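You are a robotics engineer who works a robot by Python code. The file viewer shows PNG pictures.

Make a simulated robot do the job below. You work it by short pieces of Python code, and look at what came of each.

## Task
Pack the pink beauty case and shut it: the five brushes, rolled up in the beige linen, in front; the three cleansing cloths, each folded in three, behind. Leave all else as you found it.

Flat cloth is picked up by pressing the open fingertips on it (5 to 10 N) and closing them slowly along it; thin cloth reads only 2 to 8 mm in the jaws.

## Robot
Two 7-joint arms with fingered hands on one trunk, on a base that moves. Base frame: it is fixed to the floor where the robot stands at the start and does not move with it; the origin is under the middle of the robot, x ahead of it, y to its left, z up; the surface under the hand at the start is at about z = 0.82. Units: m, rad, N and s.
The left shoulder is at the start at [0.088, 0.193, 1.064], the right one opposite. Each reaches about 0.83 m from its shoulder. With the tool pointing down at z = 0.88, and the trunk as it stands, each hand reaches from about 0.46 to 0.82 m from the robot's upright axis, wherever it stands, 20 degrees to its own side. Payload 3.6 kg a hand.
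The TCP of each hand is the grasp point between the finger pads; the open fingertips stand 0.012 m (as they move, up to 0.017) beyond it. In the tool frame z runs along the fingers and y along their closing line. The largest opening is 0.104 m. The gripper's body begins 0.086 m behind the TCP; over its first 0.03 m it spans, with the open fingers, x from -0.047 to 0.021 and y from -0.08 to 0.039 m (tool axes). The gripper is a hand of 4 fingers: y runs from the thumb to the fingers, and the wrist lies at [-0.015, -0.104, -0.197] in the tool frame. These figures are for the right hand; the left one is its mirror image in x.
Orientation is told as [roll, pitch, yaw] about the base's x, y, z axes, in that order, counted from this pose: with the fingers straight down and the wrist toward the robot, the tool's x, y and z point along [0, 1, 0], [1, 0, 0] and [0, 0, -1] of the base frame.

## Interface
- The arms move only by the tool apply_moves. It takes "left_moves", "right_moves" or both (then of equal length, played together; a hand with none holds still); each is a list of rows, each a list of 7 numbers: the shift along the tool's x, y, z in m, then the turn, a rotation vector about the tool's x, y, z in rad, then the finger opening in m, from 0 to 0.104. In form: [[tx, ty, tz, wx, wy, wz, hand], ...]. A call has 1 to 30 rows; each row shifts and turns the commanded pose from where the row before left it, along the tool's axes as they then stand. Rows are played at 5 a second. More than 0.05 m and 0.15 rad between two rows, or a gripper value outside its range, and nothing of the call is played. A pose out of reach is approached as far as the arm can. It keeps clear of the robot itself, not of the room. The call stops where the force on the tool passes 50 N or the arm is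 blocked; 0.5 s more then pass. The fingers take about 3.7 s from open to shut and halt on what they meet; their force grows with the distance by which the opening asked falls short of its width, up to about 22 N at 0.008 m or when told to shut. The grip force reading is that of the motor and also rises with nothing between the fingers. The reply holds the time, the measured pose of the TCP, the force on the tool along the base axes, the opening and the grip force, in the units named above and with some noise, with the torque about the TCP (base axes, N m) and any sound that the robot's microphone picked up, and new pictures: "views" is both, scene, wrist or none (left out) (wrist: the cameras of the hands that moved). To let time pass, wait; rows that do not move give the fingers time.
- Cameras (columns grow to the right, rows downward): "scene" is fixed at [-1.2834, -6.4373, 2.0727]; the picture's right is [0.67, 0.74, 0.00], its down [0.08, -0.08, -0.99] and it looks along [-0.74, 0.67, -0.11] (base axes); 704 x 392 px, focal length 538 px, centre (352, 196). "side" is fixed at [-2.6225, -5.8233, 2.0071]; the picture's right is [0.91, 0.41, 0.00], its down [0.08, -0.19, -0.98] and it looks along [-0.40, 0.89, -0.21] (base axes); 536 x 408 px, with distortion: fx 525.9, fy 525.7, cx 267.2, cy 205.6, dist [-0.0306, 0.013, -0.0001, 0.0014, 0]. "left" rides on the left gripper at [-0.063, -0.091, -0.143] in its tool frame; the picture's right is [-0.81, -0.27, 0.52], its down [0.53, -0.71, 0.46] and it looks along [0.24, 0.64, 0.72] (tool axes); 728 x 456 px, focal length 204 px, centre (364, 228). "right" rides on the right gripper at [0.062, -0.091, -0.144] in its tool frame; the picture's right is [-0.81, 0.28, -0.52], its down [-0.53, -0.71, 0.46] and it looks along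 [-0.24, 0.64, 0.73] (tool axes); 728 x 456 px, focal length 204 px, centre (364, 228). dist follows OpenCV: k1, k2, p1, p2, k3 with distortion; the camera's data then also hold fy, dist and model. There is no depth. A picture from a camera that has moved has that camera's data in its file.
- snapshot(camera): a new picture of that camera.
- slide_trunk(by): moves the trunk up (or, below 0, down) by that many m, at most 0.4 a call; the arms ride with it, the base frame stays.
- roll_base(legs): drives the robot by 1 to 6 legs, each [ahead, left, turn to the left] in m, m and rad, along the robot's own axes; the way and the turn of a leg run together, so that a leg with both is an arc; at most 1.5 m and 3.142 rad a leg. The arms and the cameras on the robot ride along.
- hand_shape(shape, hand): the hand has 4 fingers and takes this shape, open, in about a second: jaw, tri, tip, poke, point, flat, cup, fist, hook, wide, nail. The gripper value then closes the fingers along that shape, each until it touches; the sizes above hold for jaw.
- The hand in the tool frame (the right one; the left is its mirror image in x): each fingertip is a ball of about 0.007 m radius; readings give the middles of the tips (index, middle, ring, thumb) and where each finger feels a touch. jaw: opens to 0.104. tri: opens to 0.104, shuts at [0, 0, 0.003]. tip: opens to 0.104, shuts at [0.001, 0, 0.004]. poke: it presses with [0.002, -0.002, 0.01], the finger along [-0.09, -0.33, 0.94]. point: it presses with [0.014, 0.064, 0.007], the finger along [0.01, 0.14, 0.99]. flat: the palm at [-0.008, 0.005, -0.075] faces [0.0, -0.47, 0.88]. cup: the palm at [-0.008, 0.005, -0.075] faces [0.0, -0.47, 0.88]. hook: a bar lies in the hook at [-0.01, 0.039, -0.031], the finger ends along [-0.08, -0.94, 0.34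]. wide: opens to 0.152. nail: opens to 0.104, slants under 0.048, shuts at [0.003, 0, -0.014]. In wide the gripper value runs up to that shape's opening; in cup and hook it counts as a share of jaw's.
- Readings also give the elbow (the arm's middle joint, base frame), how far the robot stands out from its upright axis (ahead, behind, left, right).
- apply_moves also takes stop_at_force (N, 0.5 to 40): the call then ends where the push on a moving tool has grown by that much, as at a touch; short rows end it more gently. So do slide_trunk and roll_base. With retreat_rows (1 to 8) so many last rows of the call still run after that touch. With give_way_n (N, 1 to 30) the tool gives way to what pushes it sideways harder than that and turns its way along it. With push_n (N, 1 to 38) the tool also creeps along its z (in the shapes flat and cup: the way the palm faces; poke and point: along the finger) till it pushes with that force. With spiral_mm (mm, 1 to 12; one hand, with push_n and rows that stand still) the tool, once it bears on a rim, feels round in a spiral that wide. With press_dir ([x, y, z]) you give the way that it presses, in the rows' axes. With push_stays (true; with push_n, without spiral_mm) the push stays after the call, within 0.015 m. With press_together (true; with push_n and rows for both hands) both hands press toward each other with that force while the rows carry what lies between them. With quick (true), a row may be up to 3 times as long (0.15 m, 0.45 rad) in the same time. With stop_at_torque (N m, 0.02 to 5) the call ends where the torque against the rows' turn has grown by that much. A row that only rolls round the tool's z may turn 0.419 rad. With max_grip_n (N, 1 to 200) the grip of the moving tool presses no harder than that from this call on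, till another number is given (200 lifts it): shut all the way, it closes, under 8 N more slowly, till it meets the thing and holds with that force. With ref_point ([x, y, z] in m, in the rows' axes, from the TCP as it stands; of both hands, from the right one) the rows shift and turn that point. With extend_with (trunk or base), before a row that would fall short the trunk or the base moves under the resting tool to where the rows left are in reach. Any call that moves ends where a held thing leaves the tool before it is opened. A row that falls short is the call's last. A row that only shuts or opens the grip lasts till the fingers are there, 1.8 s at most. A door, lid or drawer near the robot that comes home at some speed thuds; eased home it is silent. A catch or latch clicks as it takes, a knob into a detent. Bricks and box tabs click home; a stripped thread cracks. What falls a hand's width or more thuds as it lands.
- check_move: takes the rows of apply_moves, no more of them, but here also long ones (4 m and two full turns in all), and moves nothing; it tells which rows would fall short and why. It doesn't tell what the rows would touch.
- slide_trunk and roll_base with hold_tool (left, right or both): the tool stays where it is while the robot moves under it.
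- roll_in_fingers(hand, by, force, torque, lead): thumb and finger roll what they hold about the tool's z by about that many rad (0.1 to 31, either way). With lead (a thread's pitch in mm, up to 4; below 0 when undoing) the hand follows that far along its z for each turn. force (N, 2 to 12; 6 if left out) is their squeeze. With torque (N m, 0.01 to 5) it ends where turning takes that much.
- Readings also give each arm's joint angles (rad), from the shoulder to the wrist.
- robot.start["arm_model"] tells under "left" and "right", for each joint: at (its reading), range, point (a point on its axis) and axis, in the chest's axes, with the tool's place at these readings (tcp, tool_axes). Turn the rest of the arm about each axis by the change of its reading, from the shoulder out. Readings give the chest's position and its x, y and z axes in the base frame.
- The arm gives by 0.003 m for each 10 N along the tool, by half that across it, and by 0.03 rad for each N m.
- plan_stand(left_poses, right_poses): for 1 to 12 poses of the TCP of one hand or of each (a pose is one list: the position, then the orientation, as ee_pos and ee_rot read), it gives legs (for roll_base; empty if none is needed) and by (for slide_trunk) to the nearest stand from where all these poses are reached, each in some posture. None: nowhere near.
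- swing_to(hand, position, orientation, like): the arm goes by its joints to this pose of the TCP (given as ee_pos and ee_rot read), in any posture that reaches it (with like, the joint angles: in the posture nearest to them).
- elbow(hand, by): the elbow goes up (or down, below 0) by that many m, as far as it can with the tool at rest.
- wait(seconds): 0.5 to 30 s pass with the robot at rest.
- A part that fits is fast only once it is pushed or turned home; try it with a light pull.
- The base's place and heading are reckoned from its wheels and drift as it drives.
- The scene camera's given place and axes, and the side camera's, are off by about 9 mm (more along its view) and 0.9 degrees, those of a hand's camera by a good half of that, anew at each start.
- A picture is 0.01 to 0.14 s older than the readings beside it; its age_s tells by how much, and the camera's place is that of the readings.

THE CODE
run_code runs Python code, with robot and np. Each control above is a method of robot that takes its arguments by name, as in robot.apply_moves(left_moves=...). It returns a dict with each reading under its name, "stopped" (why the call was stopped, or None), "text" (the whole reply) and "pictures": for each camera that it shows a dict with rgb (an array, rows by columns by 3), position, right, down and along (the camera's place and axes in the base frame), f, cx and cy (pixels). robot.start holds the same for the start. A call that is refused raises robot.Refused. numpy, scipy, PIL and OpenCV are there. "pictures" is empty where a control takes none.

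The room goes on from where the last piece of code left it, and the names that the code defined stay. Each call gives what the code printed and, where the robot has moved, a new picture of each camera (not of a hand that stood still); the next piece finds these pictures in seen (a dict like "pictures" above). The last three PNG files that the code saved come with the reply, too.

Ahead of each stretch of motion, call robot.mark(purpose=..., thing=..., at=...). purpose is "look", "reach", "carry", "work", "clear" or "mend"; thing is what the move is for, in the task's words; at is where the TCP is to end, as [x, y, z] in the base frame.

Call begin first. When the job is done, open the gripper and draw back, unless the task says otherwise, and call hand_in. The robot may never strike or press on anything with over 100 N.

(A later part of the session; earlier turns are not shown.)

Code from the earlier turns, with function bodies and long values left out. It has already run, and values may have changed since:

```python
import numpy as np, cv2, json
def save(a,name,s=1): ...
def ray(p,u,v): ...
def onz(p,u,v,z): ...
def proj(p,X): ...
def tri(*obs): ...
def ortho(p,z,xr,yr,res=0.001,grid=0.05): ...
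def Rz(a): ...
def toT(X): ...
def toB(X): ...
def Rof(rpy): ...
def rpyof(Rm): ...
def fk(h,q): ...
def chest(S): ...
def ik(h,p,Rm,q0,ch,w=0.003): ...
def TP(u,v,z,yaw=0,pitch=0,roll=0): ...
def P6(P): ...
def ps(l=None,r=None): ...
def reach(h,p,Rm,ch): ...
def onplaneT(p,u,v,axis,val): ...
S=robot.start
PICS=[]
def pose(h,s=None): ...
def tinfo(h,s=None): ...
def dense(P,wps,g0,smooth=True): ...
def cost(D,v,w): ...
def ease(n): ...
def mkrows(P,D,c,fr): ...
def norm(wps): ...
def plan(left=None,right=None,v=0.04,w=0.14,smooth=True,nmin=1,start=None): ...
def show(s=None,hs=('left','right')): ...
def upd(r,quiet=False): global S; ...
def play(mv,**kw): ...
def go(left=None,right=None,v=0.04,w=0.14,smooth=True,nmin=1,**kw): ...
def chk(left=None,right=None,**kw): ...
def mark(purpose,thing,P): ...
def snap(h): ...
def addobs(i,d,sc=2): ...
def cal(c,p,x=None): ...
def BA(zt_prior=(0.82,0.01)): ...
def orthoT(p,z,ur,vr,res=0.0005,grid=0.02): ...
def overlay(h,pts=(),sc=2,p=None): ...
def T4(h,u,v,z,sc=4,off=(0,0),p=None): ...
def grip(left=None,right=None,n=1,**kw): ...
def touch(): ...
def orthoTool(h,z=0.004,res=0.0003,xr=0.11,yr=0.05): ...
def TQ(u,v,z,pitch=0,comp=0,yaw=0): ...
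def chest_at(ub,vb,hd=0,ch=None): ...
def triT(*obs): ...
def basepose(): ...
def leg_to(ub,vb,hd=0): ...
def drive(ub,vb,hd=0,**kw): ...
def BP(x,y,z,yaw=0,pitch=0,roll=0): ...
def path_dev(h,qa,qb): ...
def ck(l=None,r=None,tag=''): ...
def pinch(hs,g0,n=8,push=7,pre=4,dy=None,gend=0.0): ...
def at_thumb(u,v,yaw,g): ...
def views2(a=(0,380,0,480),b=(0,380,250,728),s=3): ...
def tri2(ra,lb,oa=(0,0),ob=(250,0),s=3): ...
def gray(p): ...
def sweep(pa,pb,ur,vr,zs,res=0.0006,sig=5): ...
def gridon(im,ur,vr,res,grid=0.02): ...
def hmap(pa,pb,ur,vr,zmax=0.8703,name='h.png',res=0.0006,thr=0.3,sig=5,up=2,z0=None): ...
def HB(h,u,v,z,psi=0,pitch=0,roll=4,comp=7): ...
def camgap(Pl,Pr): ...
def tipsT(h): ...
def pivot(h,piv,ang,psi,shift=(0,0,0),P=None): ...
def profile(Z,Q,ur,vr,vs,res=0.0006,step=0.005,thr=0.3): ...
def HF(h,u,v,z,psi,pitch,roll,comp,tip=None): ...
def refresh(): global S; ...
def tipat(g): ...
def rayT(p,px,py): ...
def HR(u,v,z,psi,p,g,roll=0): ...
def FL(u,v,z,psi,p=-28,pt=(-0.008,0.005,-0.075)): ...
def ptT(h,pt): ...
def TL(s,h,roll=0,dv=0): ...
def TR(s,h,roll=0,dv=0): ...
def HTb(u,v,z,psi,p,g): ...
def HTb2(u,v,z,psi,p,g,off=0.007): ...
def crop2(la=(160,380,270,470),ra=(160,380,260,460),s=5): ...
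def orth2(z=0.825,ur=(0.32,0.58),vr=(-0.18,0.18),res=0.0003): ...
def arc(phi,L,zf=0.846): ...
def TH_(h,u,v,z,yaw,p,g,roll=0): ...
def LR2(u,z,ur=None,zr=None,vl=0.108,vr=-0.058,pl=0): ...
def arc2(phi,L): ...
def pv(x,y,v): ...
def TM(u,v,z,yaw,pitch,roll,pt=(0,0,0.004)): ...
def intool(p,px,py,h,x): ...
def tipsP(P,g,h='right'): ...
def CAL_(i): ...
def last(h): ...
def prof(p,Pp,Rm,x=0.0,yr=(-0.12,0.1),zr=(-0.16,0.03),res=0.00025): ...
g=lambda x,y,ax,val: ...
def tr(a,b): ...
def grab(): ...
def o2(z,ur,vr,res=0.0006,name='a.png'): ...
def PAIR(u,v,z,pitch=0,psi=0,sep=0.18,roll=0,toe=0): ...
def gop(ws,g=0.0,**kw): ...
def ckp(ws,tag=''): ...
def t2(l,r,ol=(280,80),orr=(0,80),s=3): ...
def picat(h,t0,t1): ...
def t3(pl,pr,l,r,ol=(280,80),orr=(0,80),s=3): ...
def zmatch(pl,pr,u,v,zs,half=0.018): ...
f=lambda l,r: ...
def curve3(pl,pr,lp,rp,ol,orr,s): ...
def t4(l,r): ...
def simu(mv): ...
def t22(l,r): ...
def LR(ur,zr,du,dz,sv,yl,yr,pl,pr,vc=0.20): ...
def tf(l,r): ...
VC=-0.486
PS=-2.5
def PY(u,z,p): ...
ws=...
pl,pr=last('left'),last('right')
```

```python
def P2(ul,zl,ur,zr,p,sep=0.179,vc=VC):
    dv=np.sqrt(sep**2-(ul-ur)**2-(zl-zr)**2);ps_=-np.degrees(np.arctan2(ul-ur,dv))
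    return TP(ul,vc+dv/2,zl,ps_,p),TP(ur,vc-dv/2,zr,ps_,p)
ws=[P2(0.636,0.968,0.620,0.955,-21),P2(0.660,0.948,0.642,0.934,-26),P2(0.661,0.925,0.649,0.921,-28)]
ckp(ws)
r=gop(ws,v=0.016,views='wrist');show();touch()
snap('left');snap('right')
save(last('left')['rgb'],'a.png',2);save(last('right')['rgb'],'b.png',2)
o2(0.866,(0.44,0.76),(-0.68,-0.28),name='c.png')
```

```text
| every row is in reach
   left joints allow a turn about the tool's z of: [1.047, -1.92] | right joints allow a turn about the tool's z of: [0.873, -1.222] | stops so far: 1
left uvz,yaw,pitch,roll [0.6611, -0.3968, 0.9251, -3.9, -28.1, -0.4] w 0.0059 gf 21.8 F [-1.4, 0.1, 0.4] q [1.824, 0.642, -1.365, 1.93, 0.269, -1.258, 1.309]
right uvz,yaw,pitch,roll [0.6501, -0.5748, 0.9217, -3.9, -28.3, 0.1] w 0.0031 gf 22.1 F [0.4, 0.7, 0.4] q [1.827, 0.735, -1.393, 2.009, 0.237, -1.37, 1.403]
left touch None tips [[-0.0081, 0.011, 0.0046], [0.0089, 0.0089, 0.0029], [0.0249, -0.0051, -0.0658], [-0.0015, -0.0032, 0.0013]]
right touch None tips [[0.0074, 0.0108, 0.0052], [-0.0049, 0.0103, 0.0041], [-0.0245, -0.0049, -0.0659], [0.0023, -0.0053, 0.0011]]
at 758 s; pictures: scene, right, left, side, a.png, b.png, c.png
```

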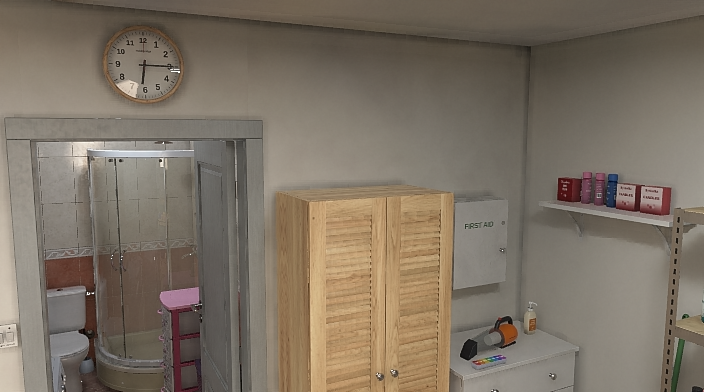

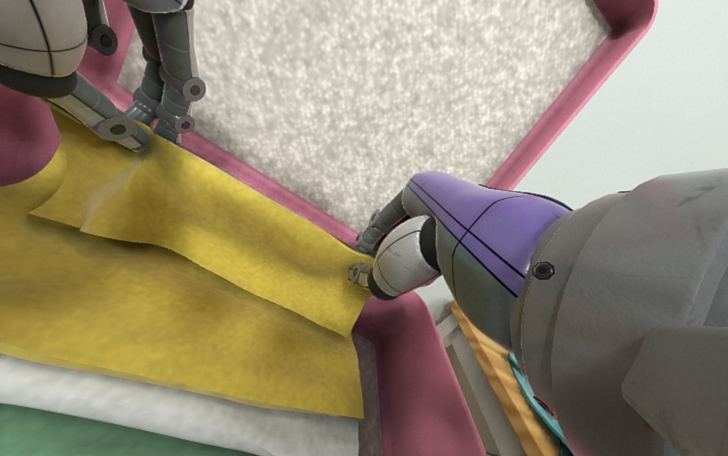

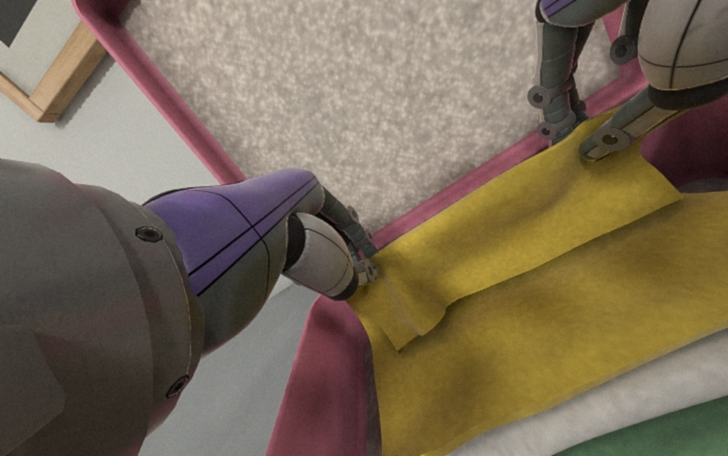

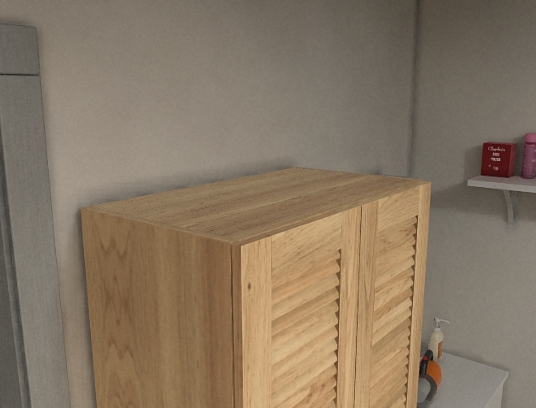

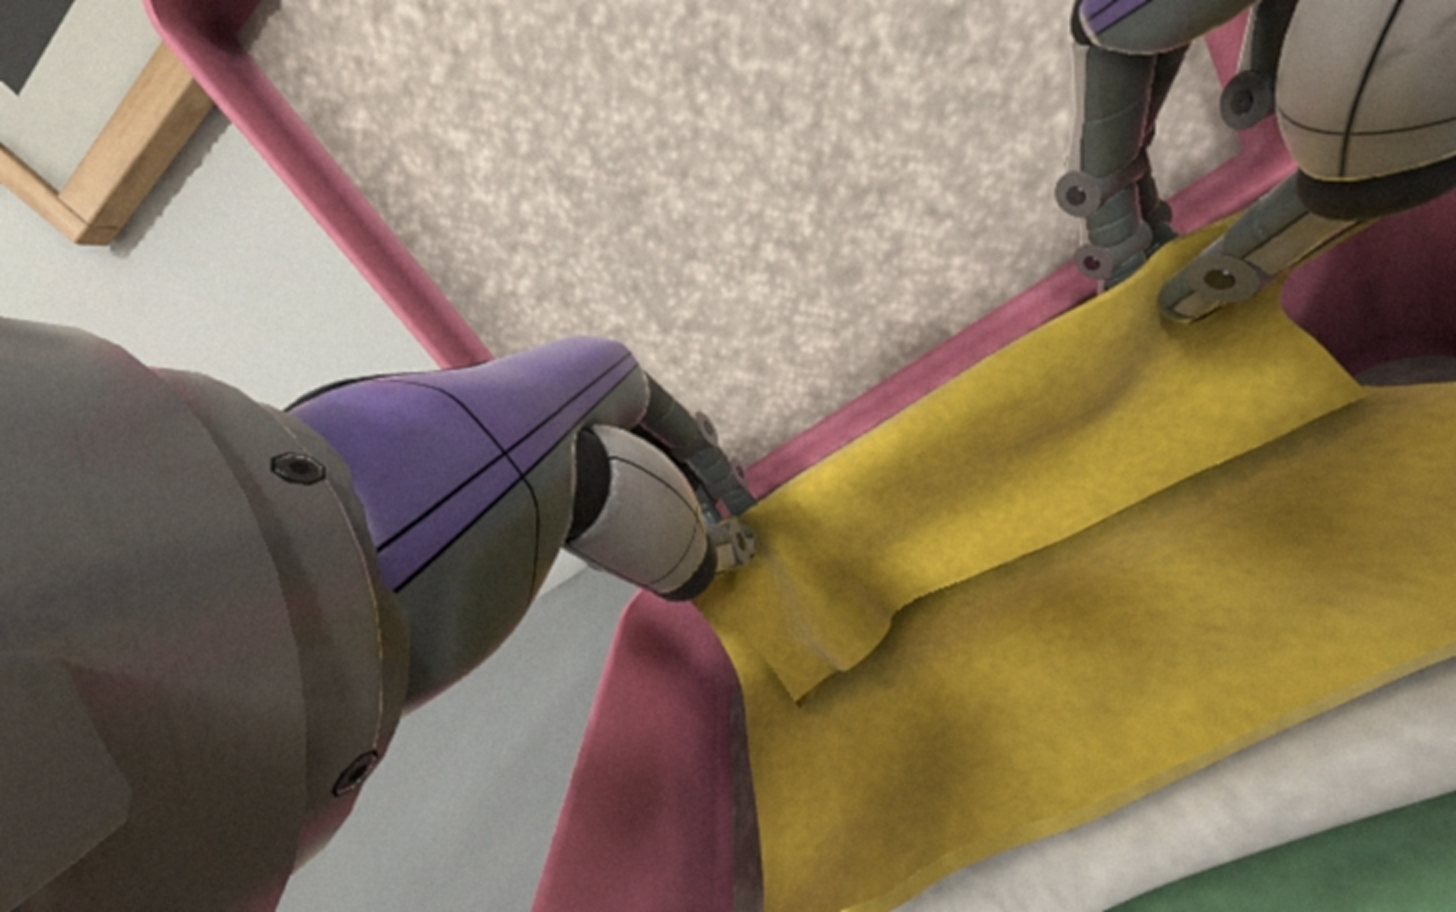

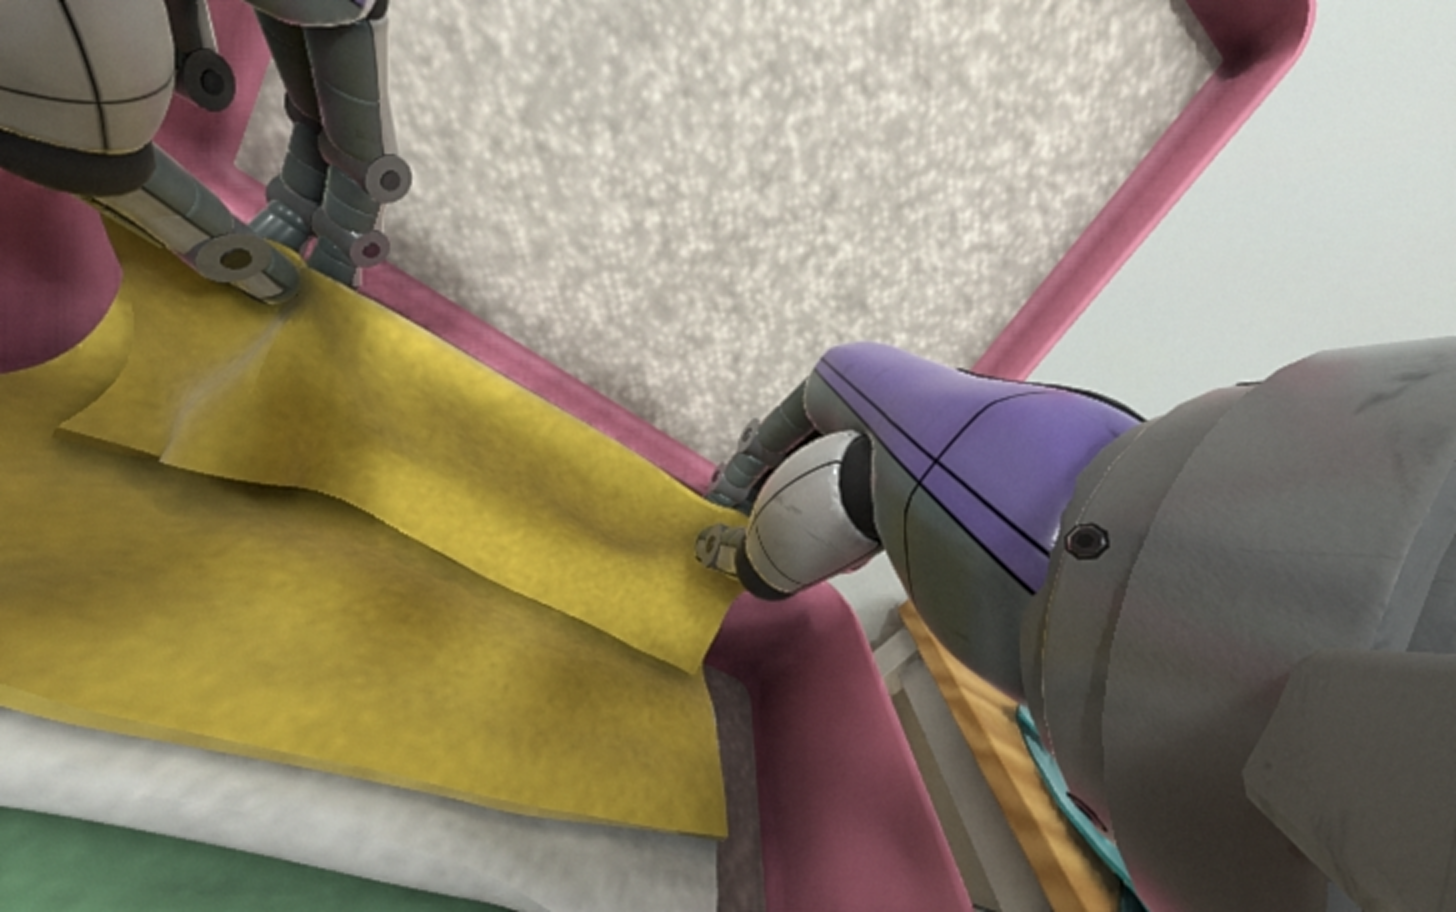

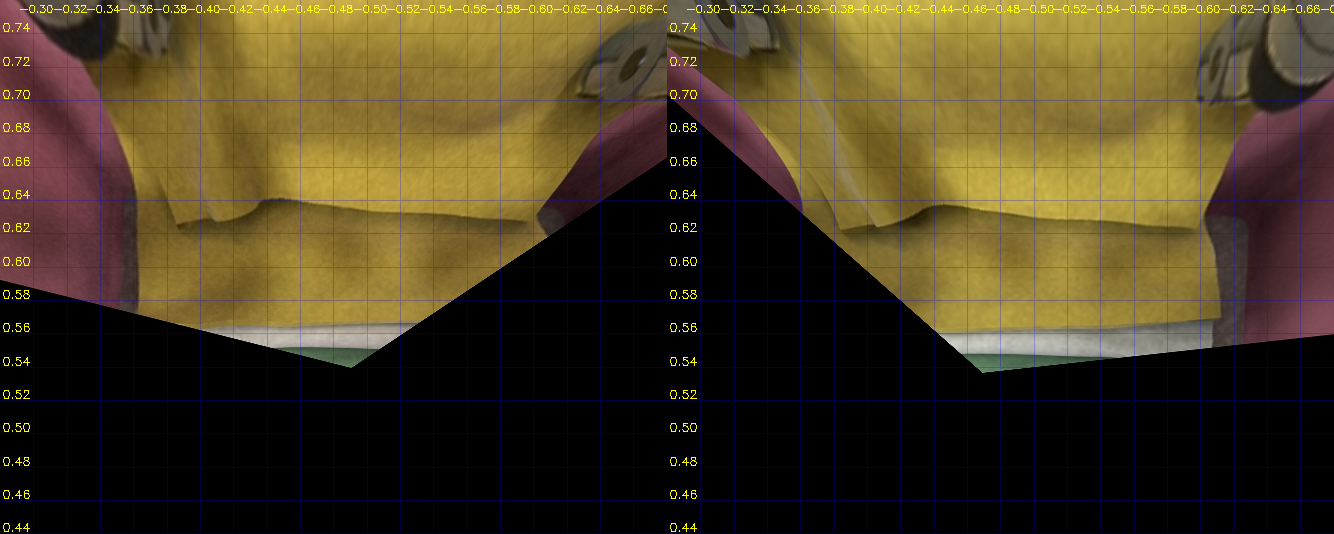

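```python
ws=[P2(0.642,0.926,0.634,0.923,-27),P2(0.617,0.922,0.611,0.920,-25),P2(0.596,0.913,0.592,0.911,-23),P2(0.575,0.890,0.573,0.889,-20)]
ckp(ws)
mark('work','yellow cleansing cloth',ws[-1][0])
r=gop(ws,v=0.014,views='wrist');show();touch()
snap('left');snap('right')
save(last('left')['rgb'],'a.png',2);save(last('right')['rgb'],'b.png',2)
o2(0.876,(0.44,0.76),(-0.68,-0.28),name='c.png')
```

```text
| every row is in reach
   left joints allow a turn about the tool's z of: [4.363, -1.571] | right joints allow a turn about the tool's z of: [0.698, -4.363] | stops so far: 1
left uvz,yaw,pitch,roll [0.5753, -0.397, 0.89, -0.5, -20.1, 0.3] w 0.0059 gf 21.8 F [-1.1, -0.2, 0.3] q [1.752, 0.661, -1.381, 2.173, 0.305, -1.545, 1.398]
right uvz,yaw,pitch,roll [0.5725, -0.5759, 0.8887, -0.8, -20.0, -0.2] w 0.0031 gf 22.0 F [0.5, 0.5, 0.5] q [1.777, 0.833, -1.41, 2.236, 0.335, -1.457, 1.419]
left touch None tips [[-0.0081, 0.011, 0.0046], [0.0089, 0.0089, 0.0029], [0.0249, -0.0051, -0.0658], [-0.0015, -0.0032, 0.0013]]
right touch None tips [[0.0072, 0.011, 0.0052], [-0.0049, 0.0103, 0.0041], [-0.0245, -0.0049, -0.0659], [0.0031, -0.0056, 0.0021]]
at 761 s; pictures: scene, right, left, side, a.png, b.png, c.png
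```

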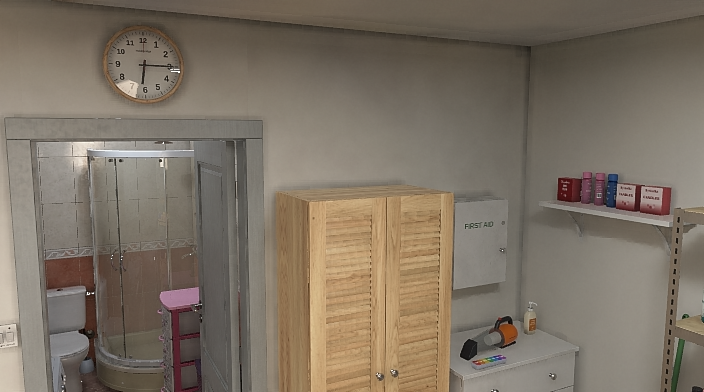

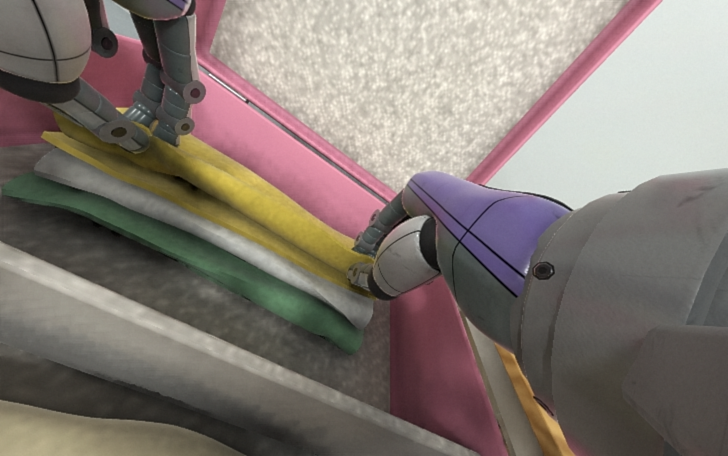

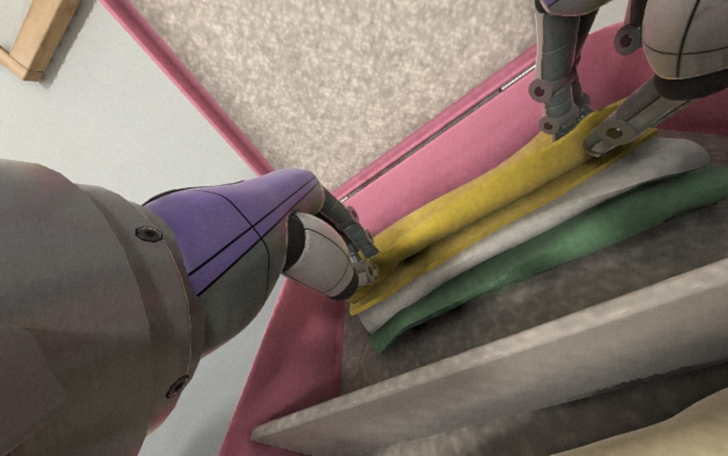

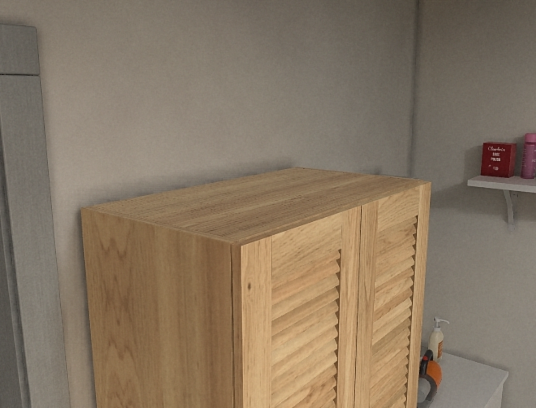

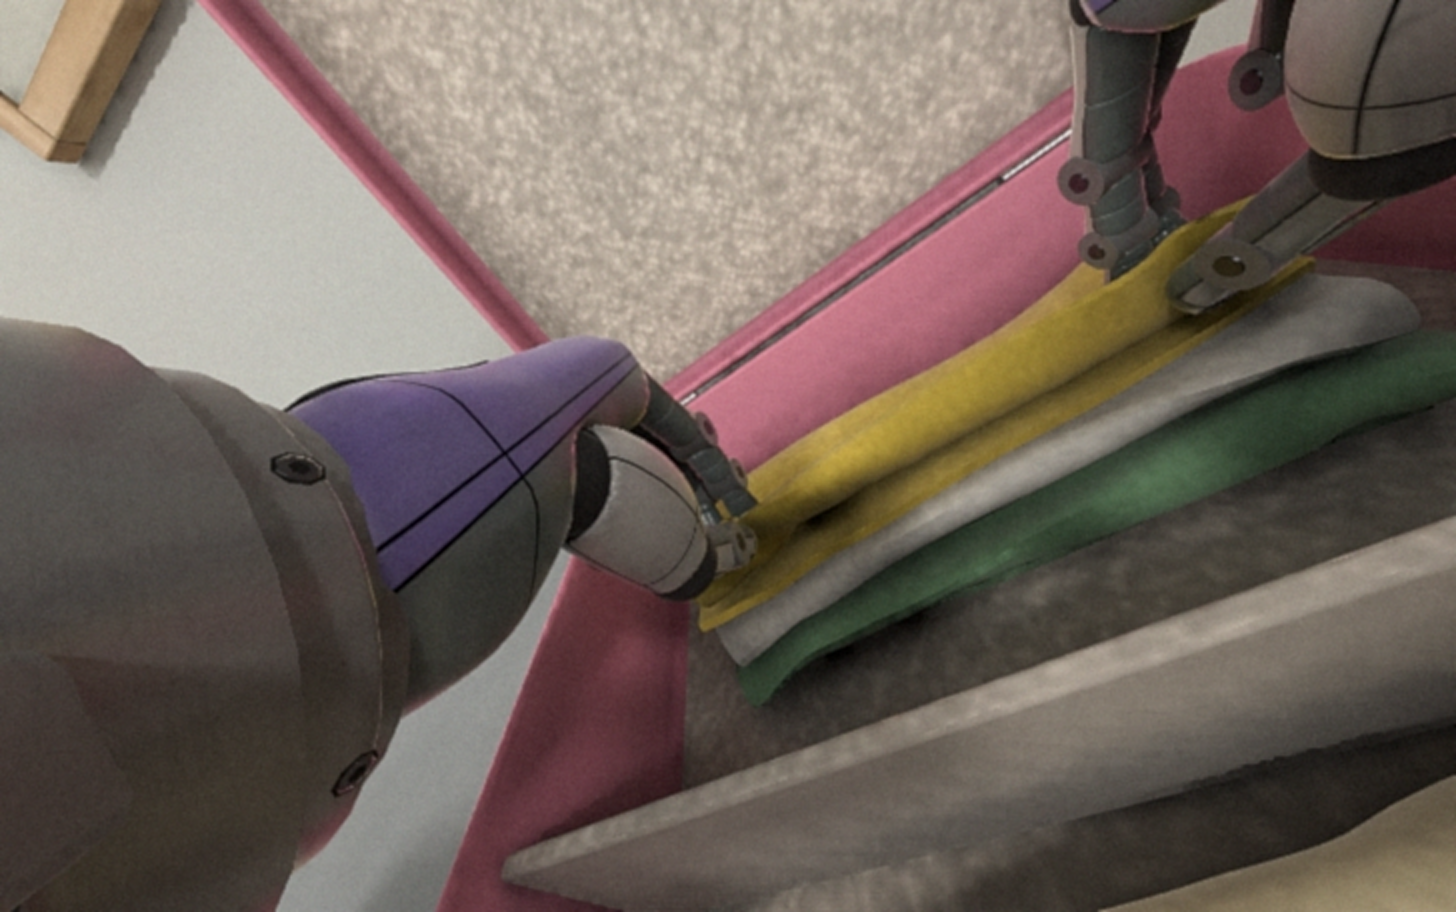

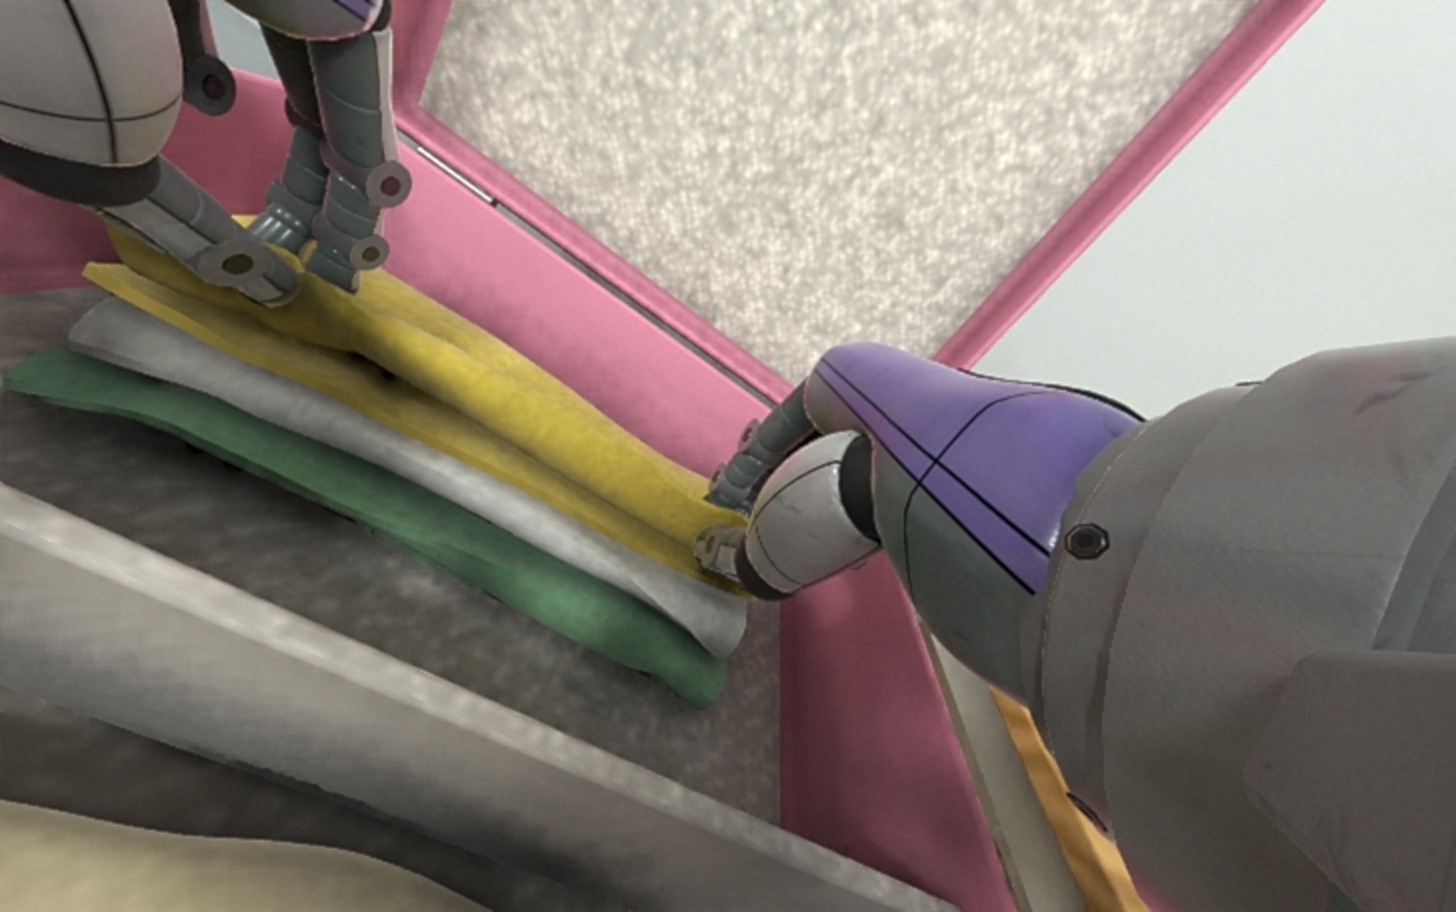

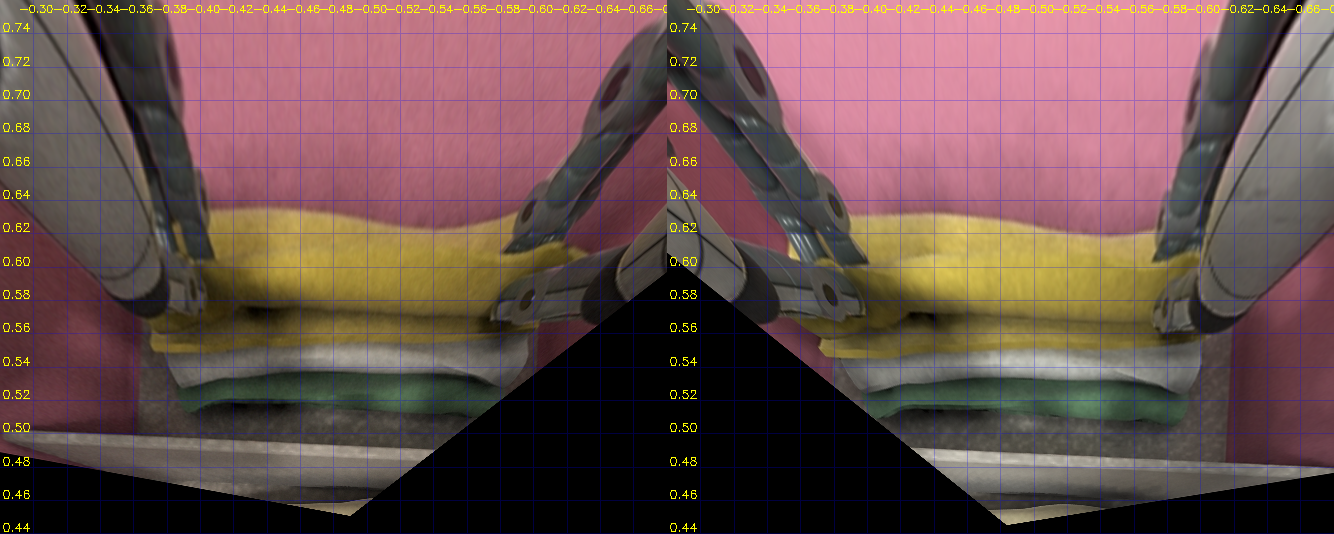

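```python
mark('clear','yellow cleansing cloth',P2(0.585,1.0,0.580,1.0,-12)[0])
w0=P2(0.570,0.886,0.568,0.885,-19);w1=P2(0.569,0.889,0.567,0.888,-19)
r=gop([w0],v=0.01)
r=gop([w1],g=0.032,v=0.01,nmin=4);touch()
ws=[P2(0.570,0.925,0.568,0.924,-18),P2(0.583,1.0,0.578,1.0,-11,sep=0.19)]
r=gop(ws,g=0.034,v=0.025,views='wrist');show();touch()
snap('left');snap('right')
save(last('left')['rgb'],'a.png',2);save(last('right')['rgb'],'b.png',2)
o2(0.876,(0.44,0.76),(-0.68,-0.28),name='c.png')
```

```text
left joints allow a turn about the tool's z of: [4.363, -1.571] | right joints allow a turn about the tool's z of: [1.571, -4.363] | stops so far: 1
   left joints allow a turn about the tool's z of: [4.363, -1.571] | right joints allow a turn about the tool's z of: [1.571, -4.363] | stops so far: 1
left touch None tips [[-0.0092, 0.023, 0.0046], [0.0088, 0.0232, 0.0039], [0.0251, -0.0076, -0.0546], [0.0008, -0.0235, 0.0032]]
right touch None tips [[0.0088, 0.023, 0.0042], [-0.0086, 0.0235, 0.0045], [-0.0249, -0.0072, -0.0565], [-0.0005, -0.024, 0.0024]]
   left joints allow a turn about the tool's z of: [3.84, -2.269] | right joints allow a turn about the tool's z of: [1.92, -3.84] | stops so far: 1
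left uvz,yaw,pitch,roll [0.5828, -0.3924, 1.0003, -1.9, -11.0, 0.1] w 0.032 gf 0.0 F [-0.9, 0.3, 0.2] q [2.0, 0.623, -1.18, 2.053, 0.796, -1.653, 1.203]
right uvz,yaw,pitch,roll [0.5783, -0.5809, 1.0001, -1.5, -10.6, -0.0] w 0.0331 gf 0.1 F [0.7, -0.0, 0.3] q [2.032, 0.778, -1.206, 2.114, 0.85, -1.616, 1.22]
left touch None tips [[-0.0089, 0.0236, 0.0033], [0.0089, 0.0246, 0.0043], [0.0251, -0.0076, -0.0546], [-0.0002, -0.0251, 0.0028]]
right touch None tips [[0.0088, 0.0234, 0.0037], [-0.0094, 0.0239, 0.004], [-0.0249, -0.0072, -0.0565], [-0.0002, -0.0246, 0.0032]]
at 766 s; pictures: scene, right, left, side, a.png, b.png, c.png
```

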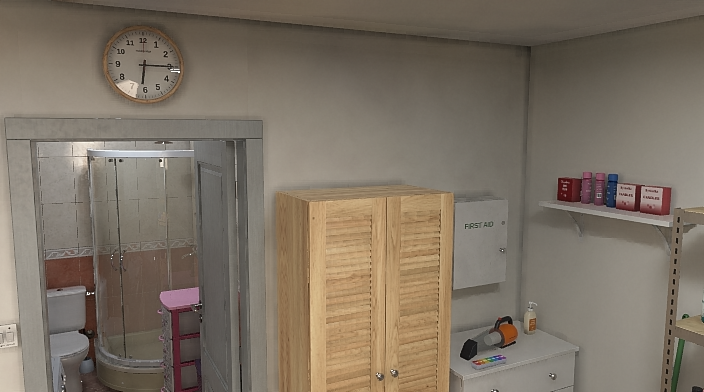

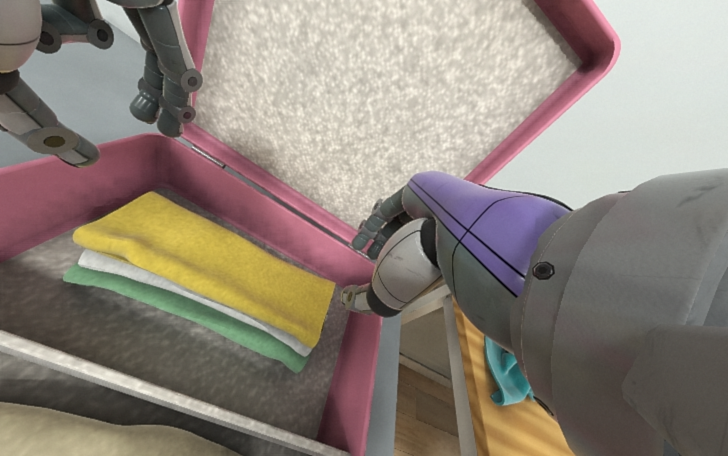

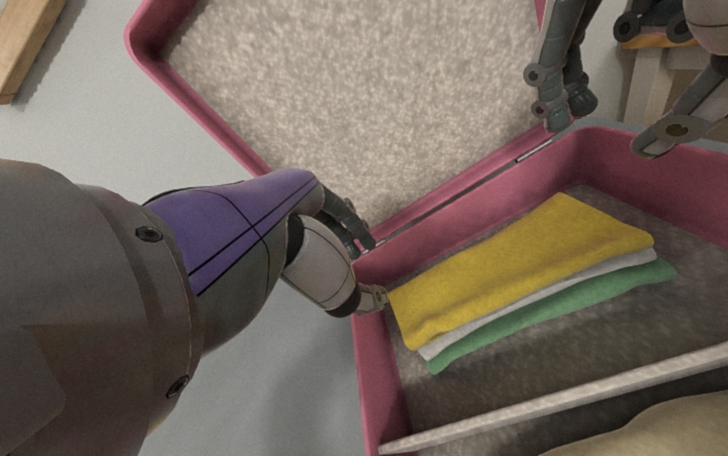

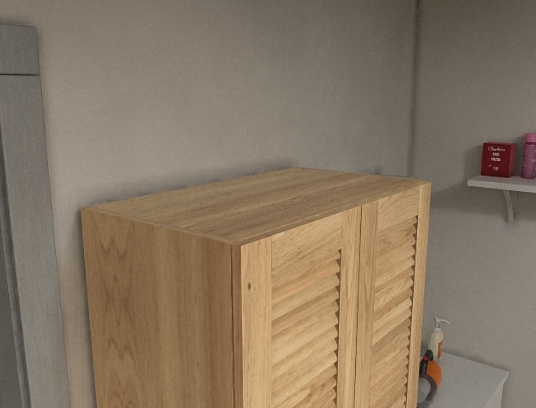

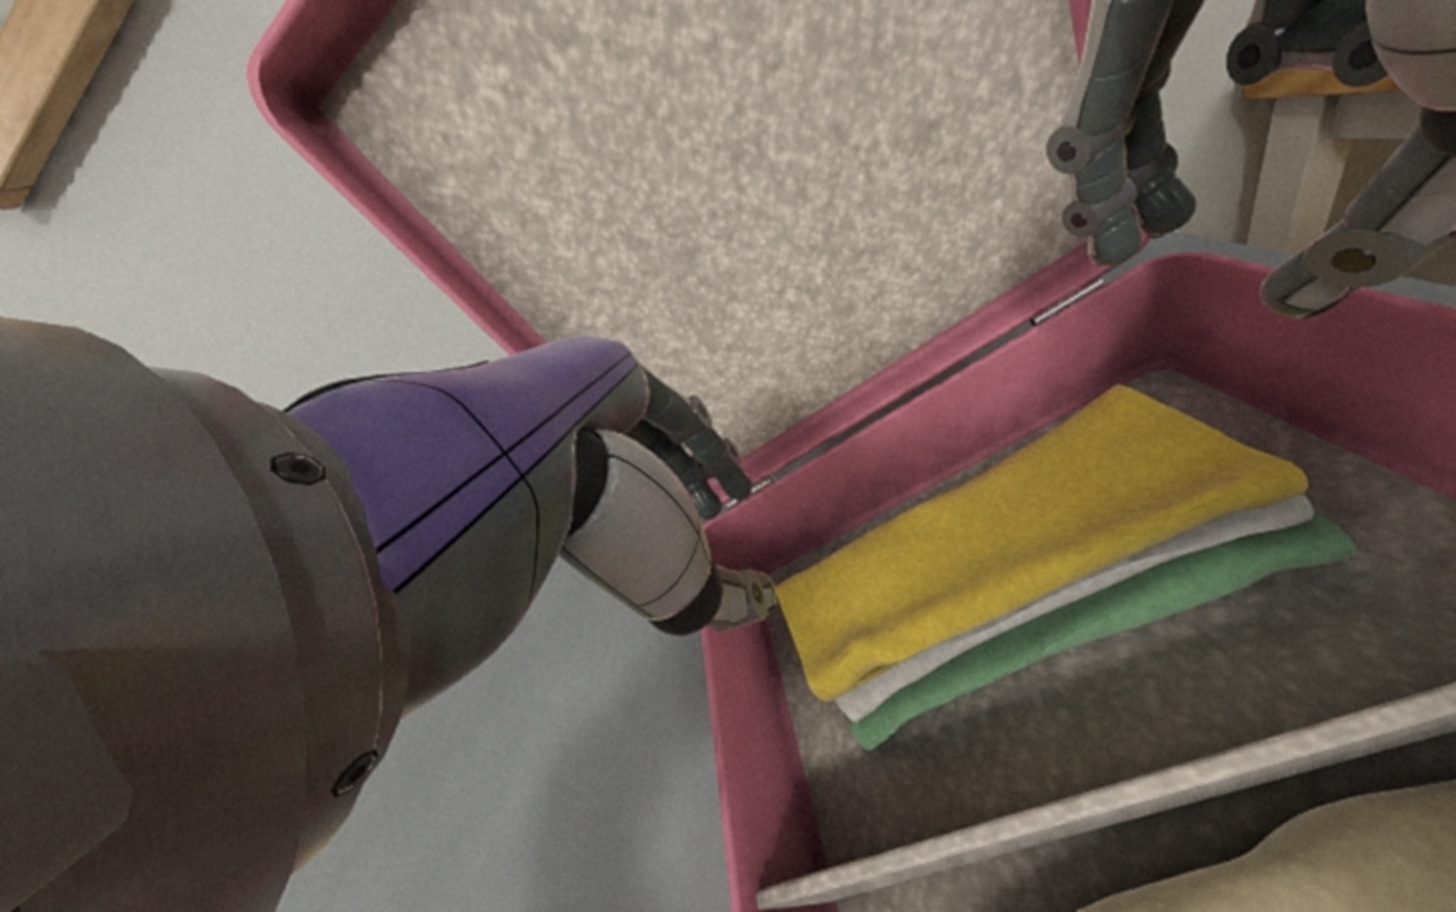

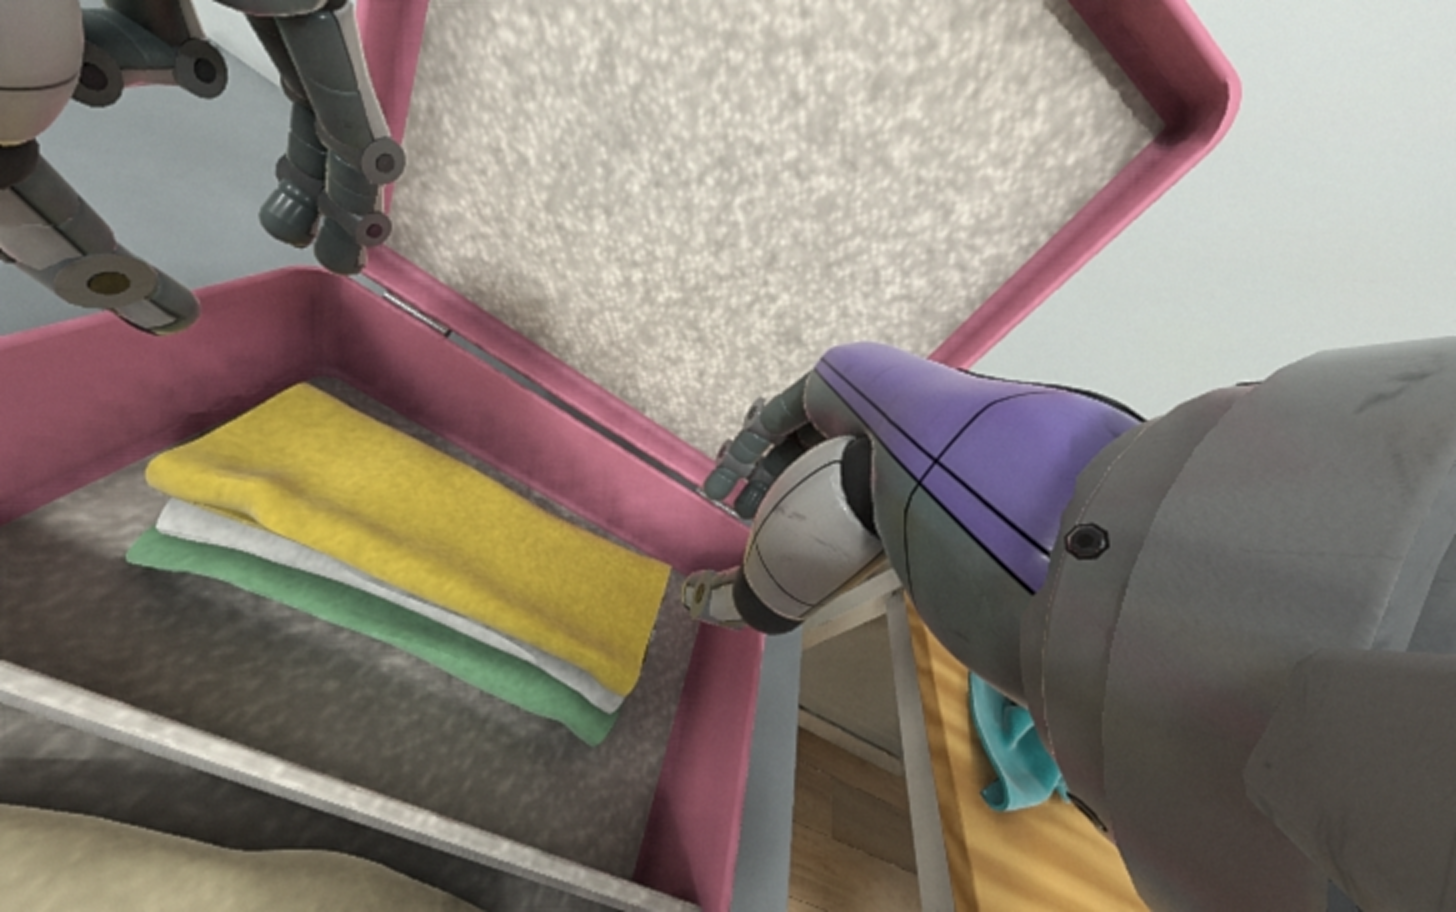

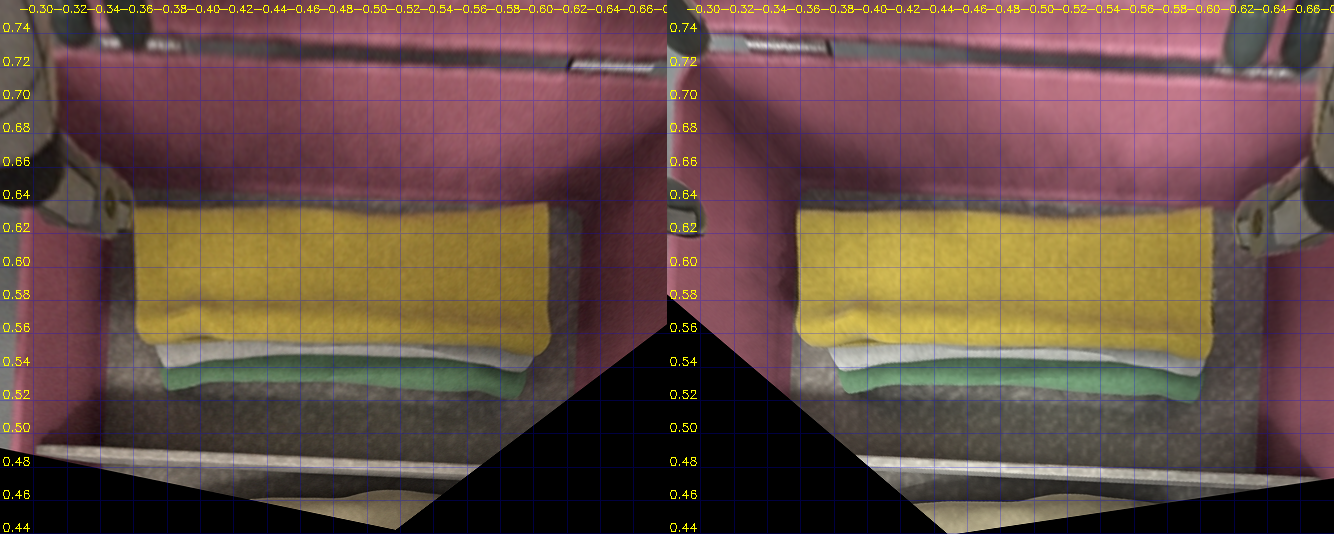

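```python
idx=[(i,c,s.get('time_s',s.get('t'))) for i,(c,p,s) in enumerate(PICS)][-30:]
print([k for k in S.keys()])
for i in range(len(PICS)-26,len(PICS)): print(i,PICS[i][0],toT(PICS[i][1]['position']).round(3))
```

```text
['stopped', 'text', 'time_s', 'left_ee_pos', 'left_ee_rot', 'left_wrist_force', 'left_moment', 'left_gripper_width', 'left_grasp_force', 'left_shape', 'left_fingertips', 'left_joint angles', 'left_elbow', 'right_ee_pos', 'right_ee_rot', 'right_wrist_force', 'right_moment', 'right_gripper_width', 'right_grasp_force', 'right_shape', 'right_fingertips', 'right_joint angles', 'right_elbow', "left joints allow a turn about the tool's z of", "right joints allow a turn about the tool's z of", 'trunk travel left (down, up)', 'robot x, y, heading', 'stands out', 'chest position', 'chest axes', 'stops so far', 'pictures']
343 right [0.382 0.184 0.978]
344 left [0.388 0.236 0.979]
345 right [0.382 0.183 0.974]
346 left [0.389 0.236 0.975]
347 right [0.416 0.247 1.24 ]
348 left [0.417 0.301 1.241]
349 left [0.417 0.301 1.24 ]
350 right [0.416 0.247 1.24 ]
351 left [ 0.498 -0.438  1.24 ]
352 right [ 0.497 -0.492  1.24 ]
353 right [ 0.471 -0.508  1.092]
354 left [ 0.473 -0.454  1.092]
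355 left [ 0.473 -0.454  1.092]
356 right [ 0.471 -0.509  1.092]
357 right [ 0.508 -0.503  1.005]
358 left [ 0.509 -0.449  1.009]
359 left [ 0.509 -0.449  1.009]
360 right [ 0.508 -0.503  1.005]
361 right [ 0.44  -0.512  0.992]
362 left [ 0.44  -0.46   0.993]
363 left [ 0.44  -0.46   0.993]
364 right [ 0.44  -0.512  0.992]
365 right [ 0.465 -0.516  1.124]
366 left [ 0.464 -0.452  1.123]
367 left [ 0.464 -0.452  1.123]
368 right [ 0.465 -0.516  1.124]
at 766 s; pictures: none, as the robot has not moved
```

```python
def TT(*obs):
    X,e=tri(*[(CAL_(i),u/2,v/2) for i,u,v in obs]);return toT(X).round(4).tolist(),np.round(e,4).tolist()
print('hinge L inner end',TT((367,768,483),(368,448,333),(364,495,202)))
print('hinge L outer end',TT((368,385,295),(364,420,150),(367,726,505)))
print('hinge R inner',TT((367,1035,321),(363,1002,180)))
print('hinge R outer',TT((367,1103,283),(363,1072,130)))
print('lid TL rim',TT((351,445,245),(355,224,65),(367,251,80)))
print('lid TR rim',TT((352,1090,322),(356,1251,80),(368,1240,95)))
print('lining TL',TT((351,495,255),(355,305,108),(367,328,118)))
print('lining TR',TT((352,1037,328),(356,1172,120),(368,1158,133)))
save(CAL_(352)['rgb'][0:220,340:600],'a.png',4)
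save(CAL_(351)['rgb'][0:220,180:440],'b.png',4)
print(S['trunk travel left (down, up)'],S['chest position'],S['stands out'])
```

```text
hinge L inner end ([0.6935, -0.396, 0.9118], [0.0014, 0.0011, 0.0007])
hinge L outer end ([0.695, -0.356, 0.9123], [0.0009, 0.0012, 0.0018])
hinge R inner ([0.6846, -0.598, 0.912], [0.0001, 0.0001])
hinge R outer ([0.6801, -0.6336, 0.9135], [0.0027, 0.0027])
lid TL rim ([0.7481, -0.3318, 1.234], [0.0001, 0.0006, 0.0007])
lid TR rim ([0.7318, -0.6707, 1.2366], [0.0002, 0.0002, 0.0004])
lining TL ([0.7651, -0.338, 1.2155], [0.0016, 0.0004, 0.0013])
lining TR ([0.7477, -0.6661, 1.2178], [0.0007, 0.0008, 0.0007])
[-0.337, 0.2] [-0.0358, -0.469, 1.116] [0.61, 0.28, 0.42, 0.46]
at 766 s; pictures: a.png, b.png
```

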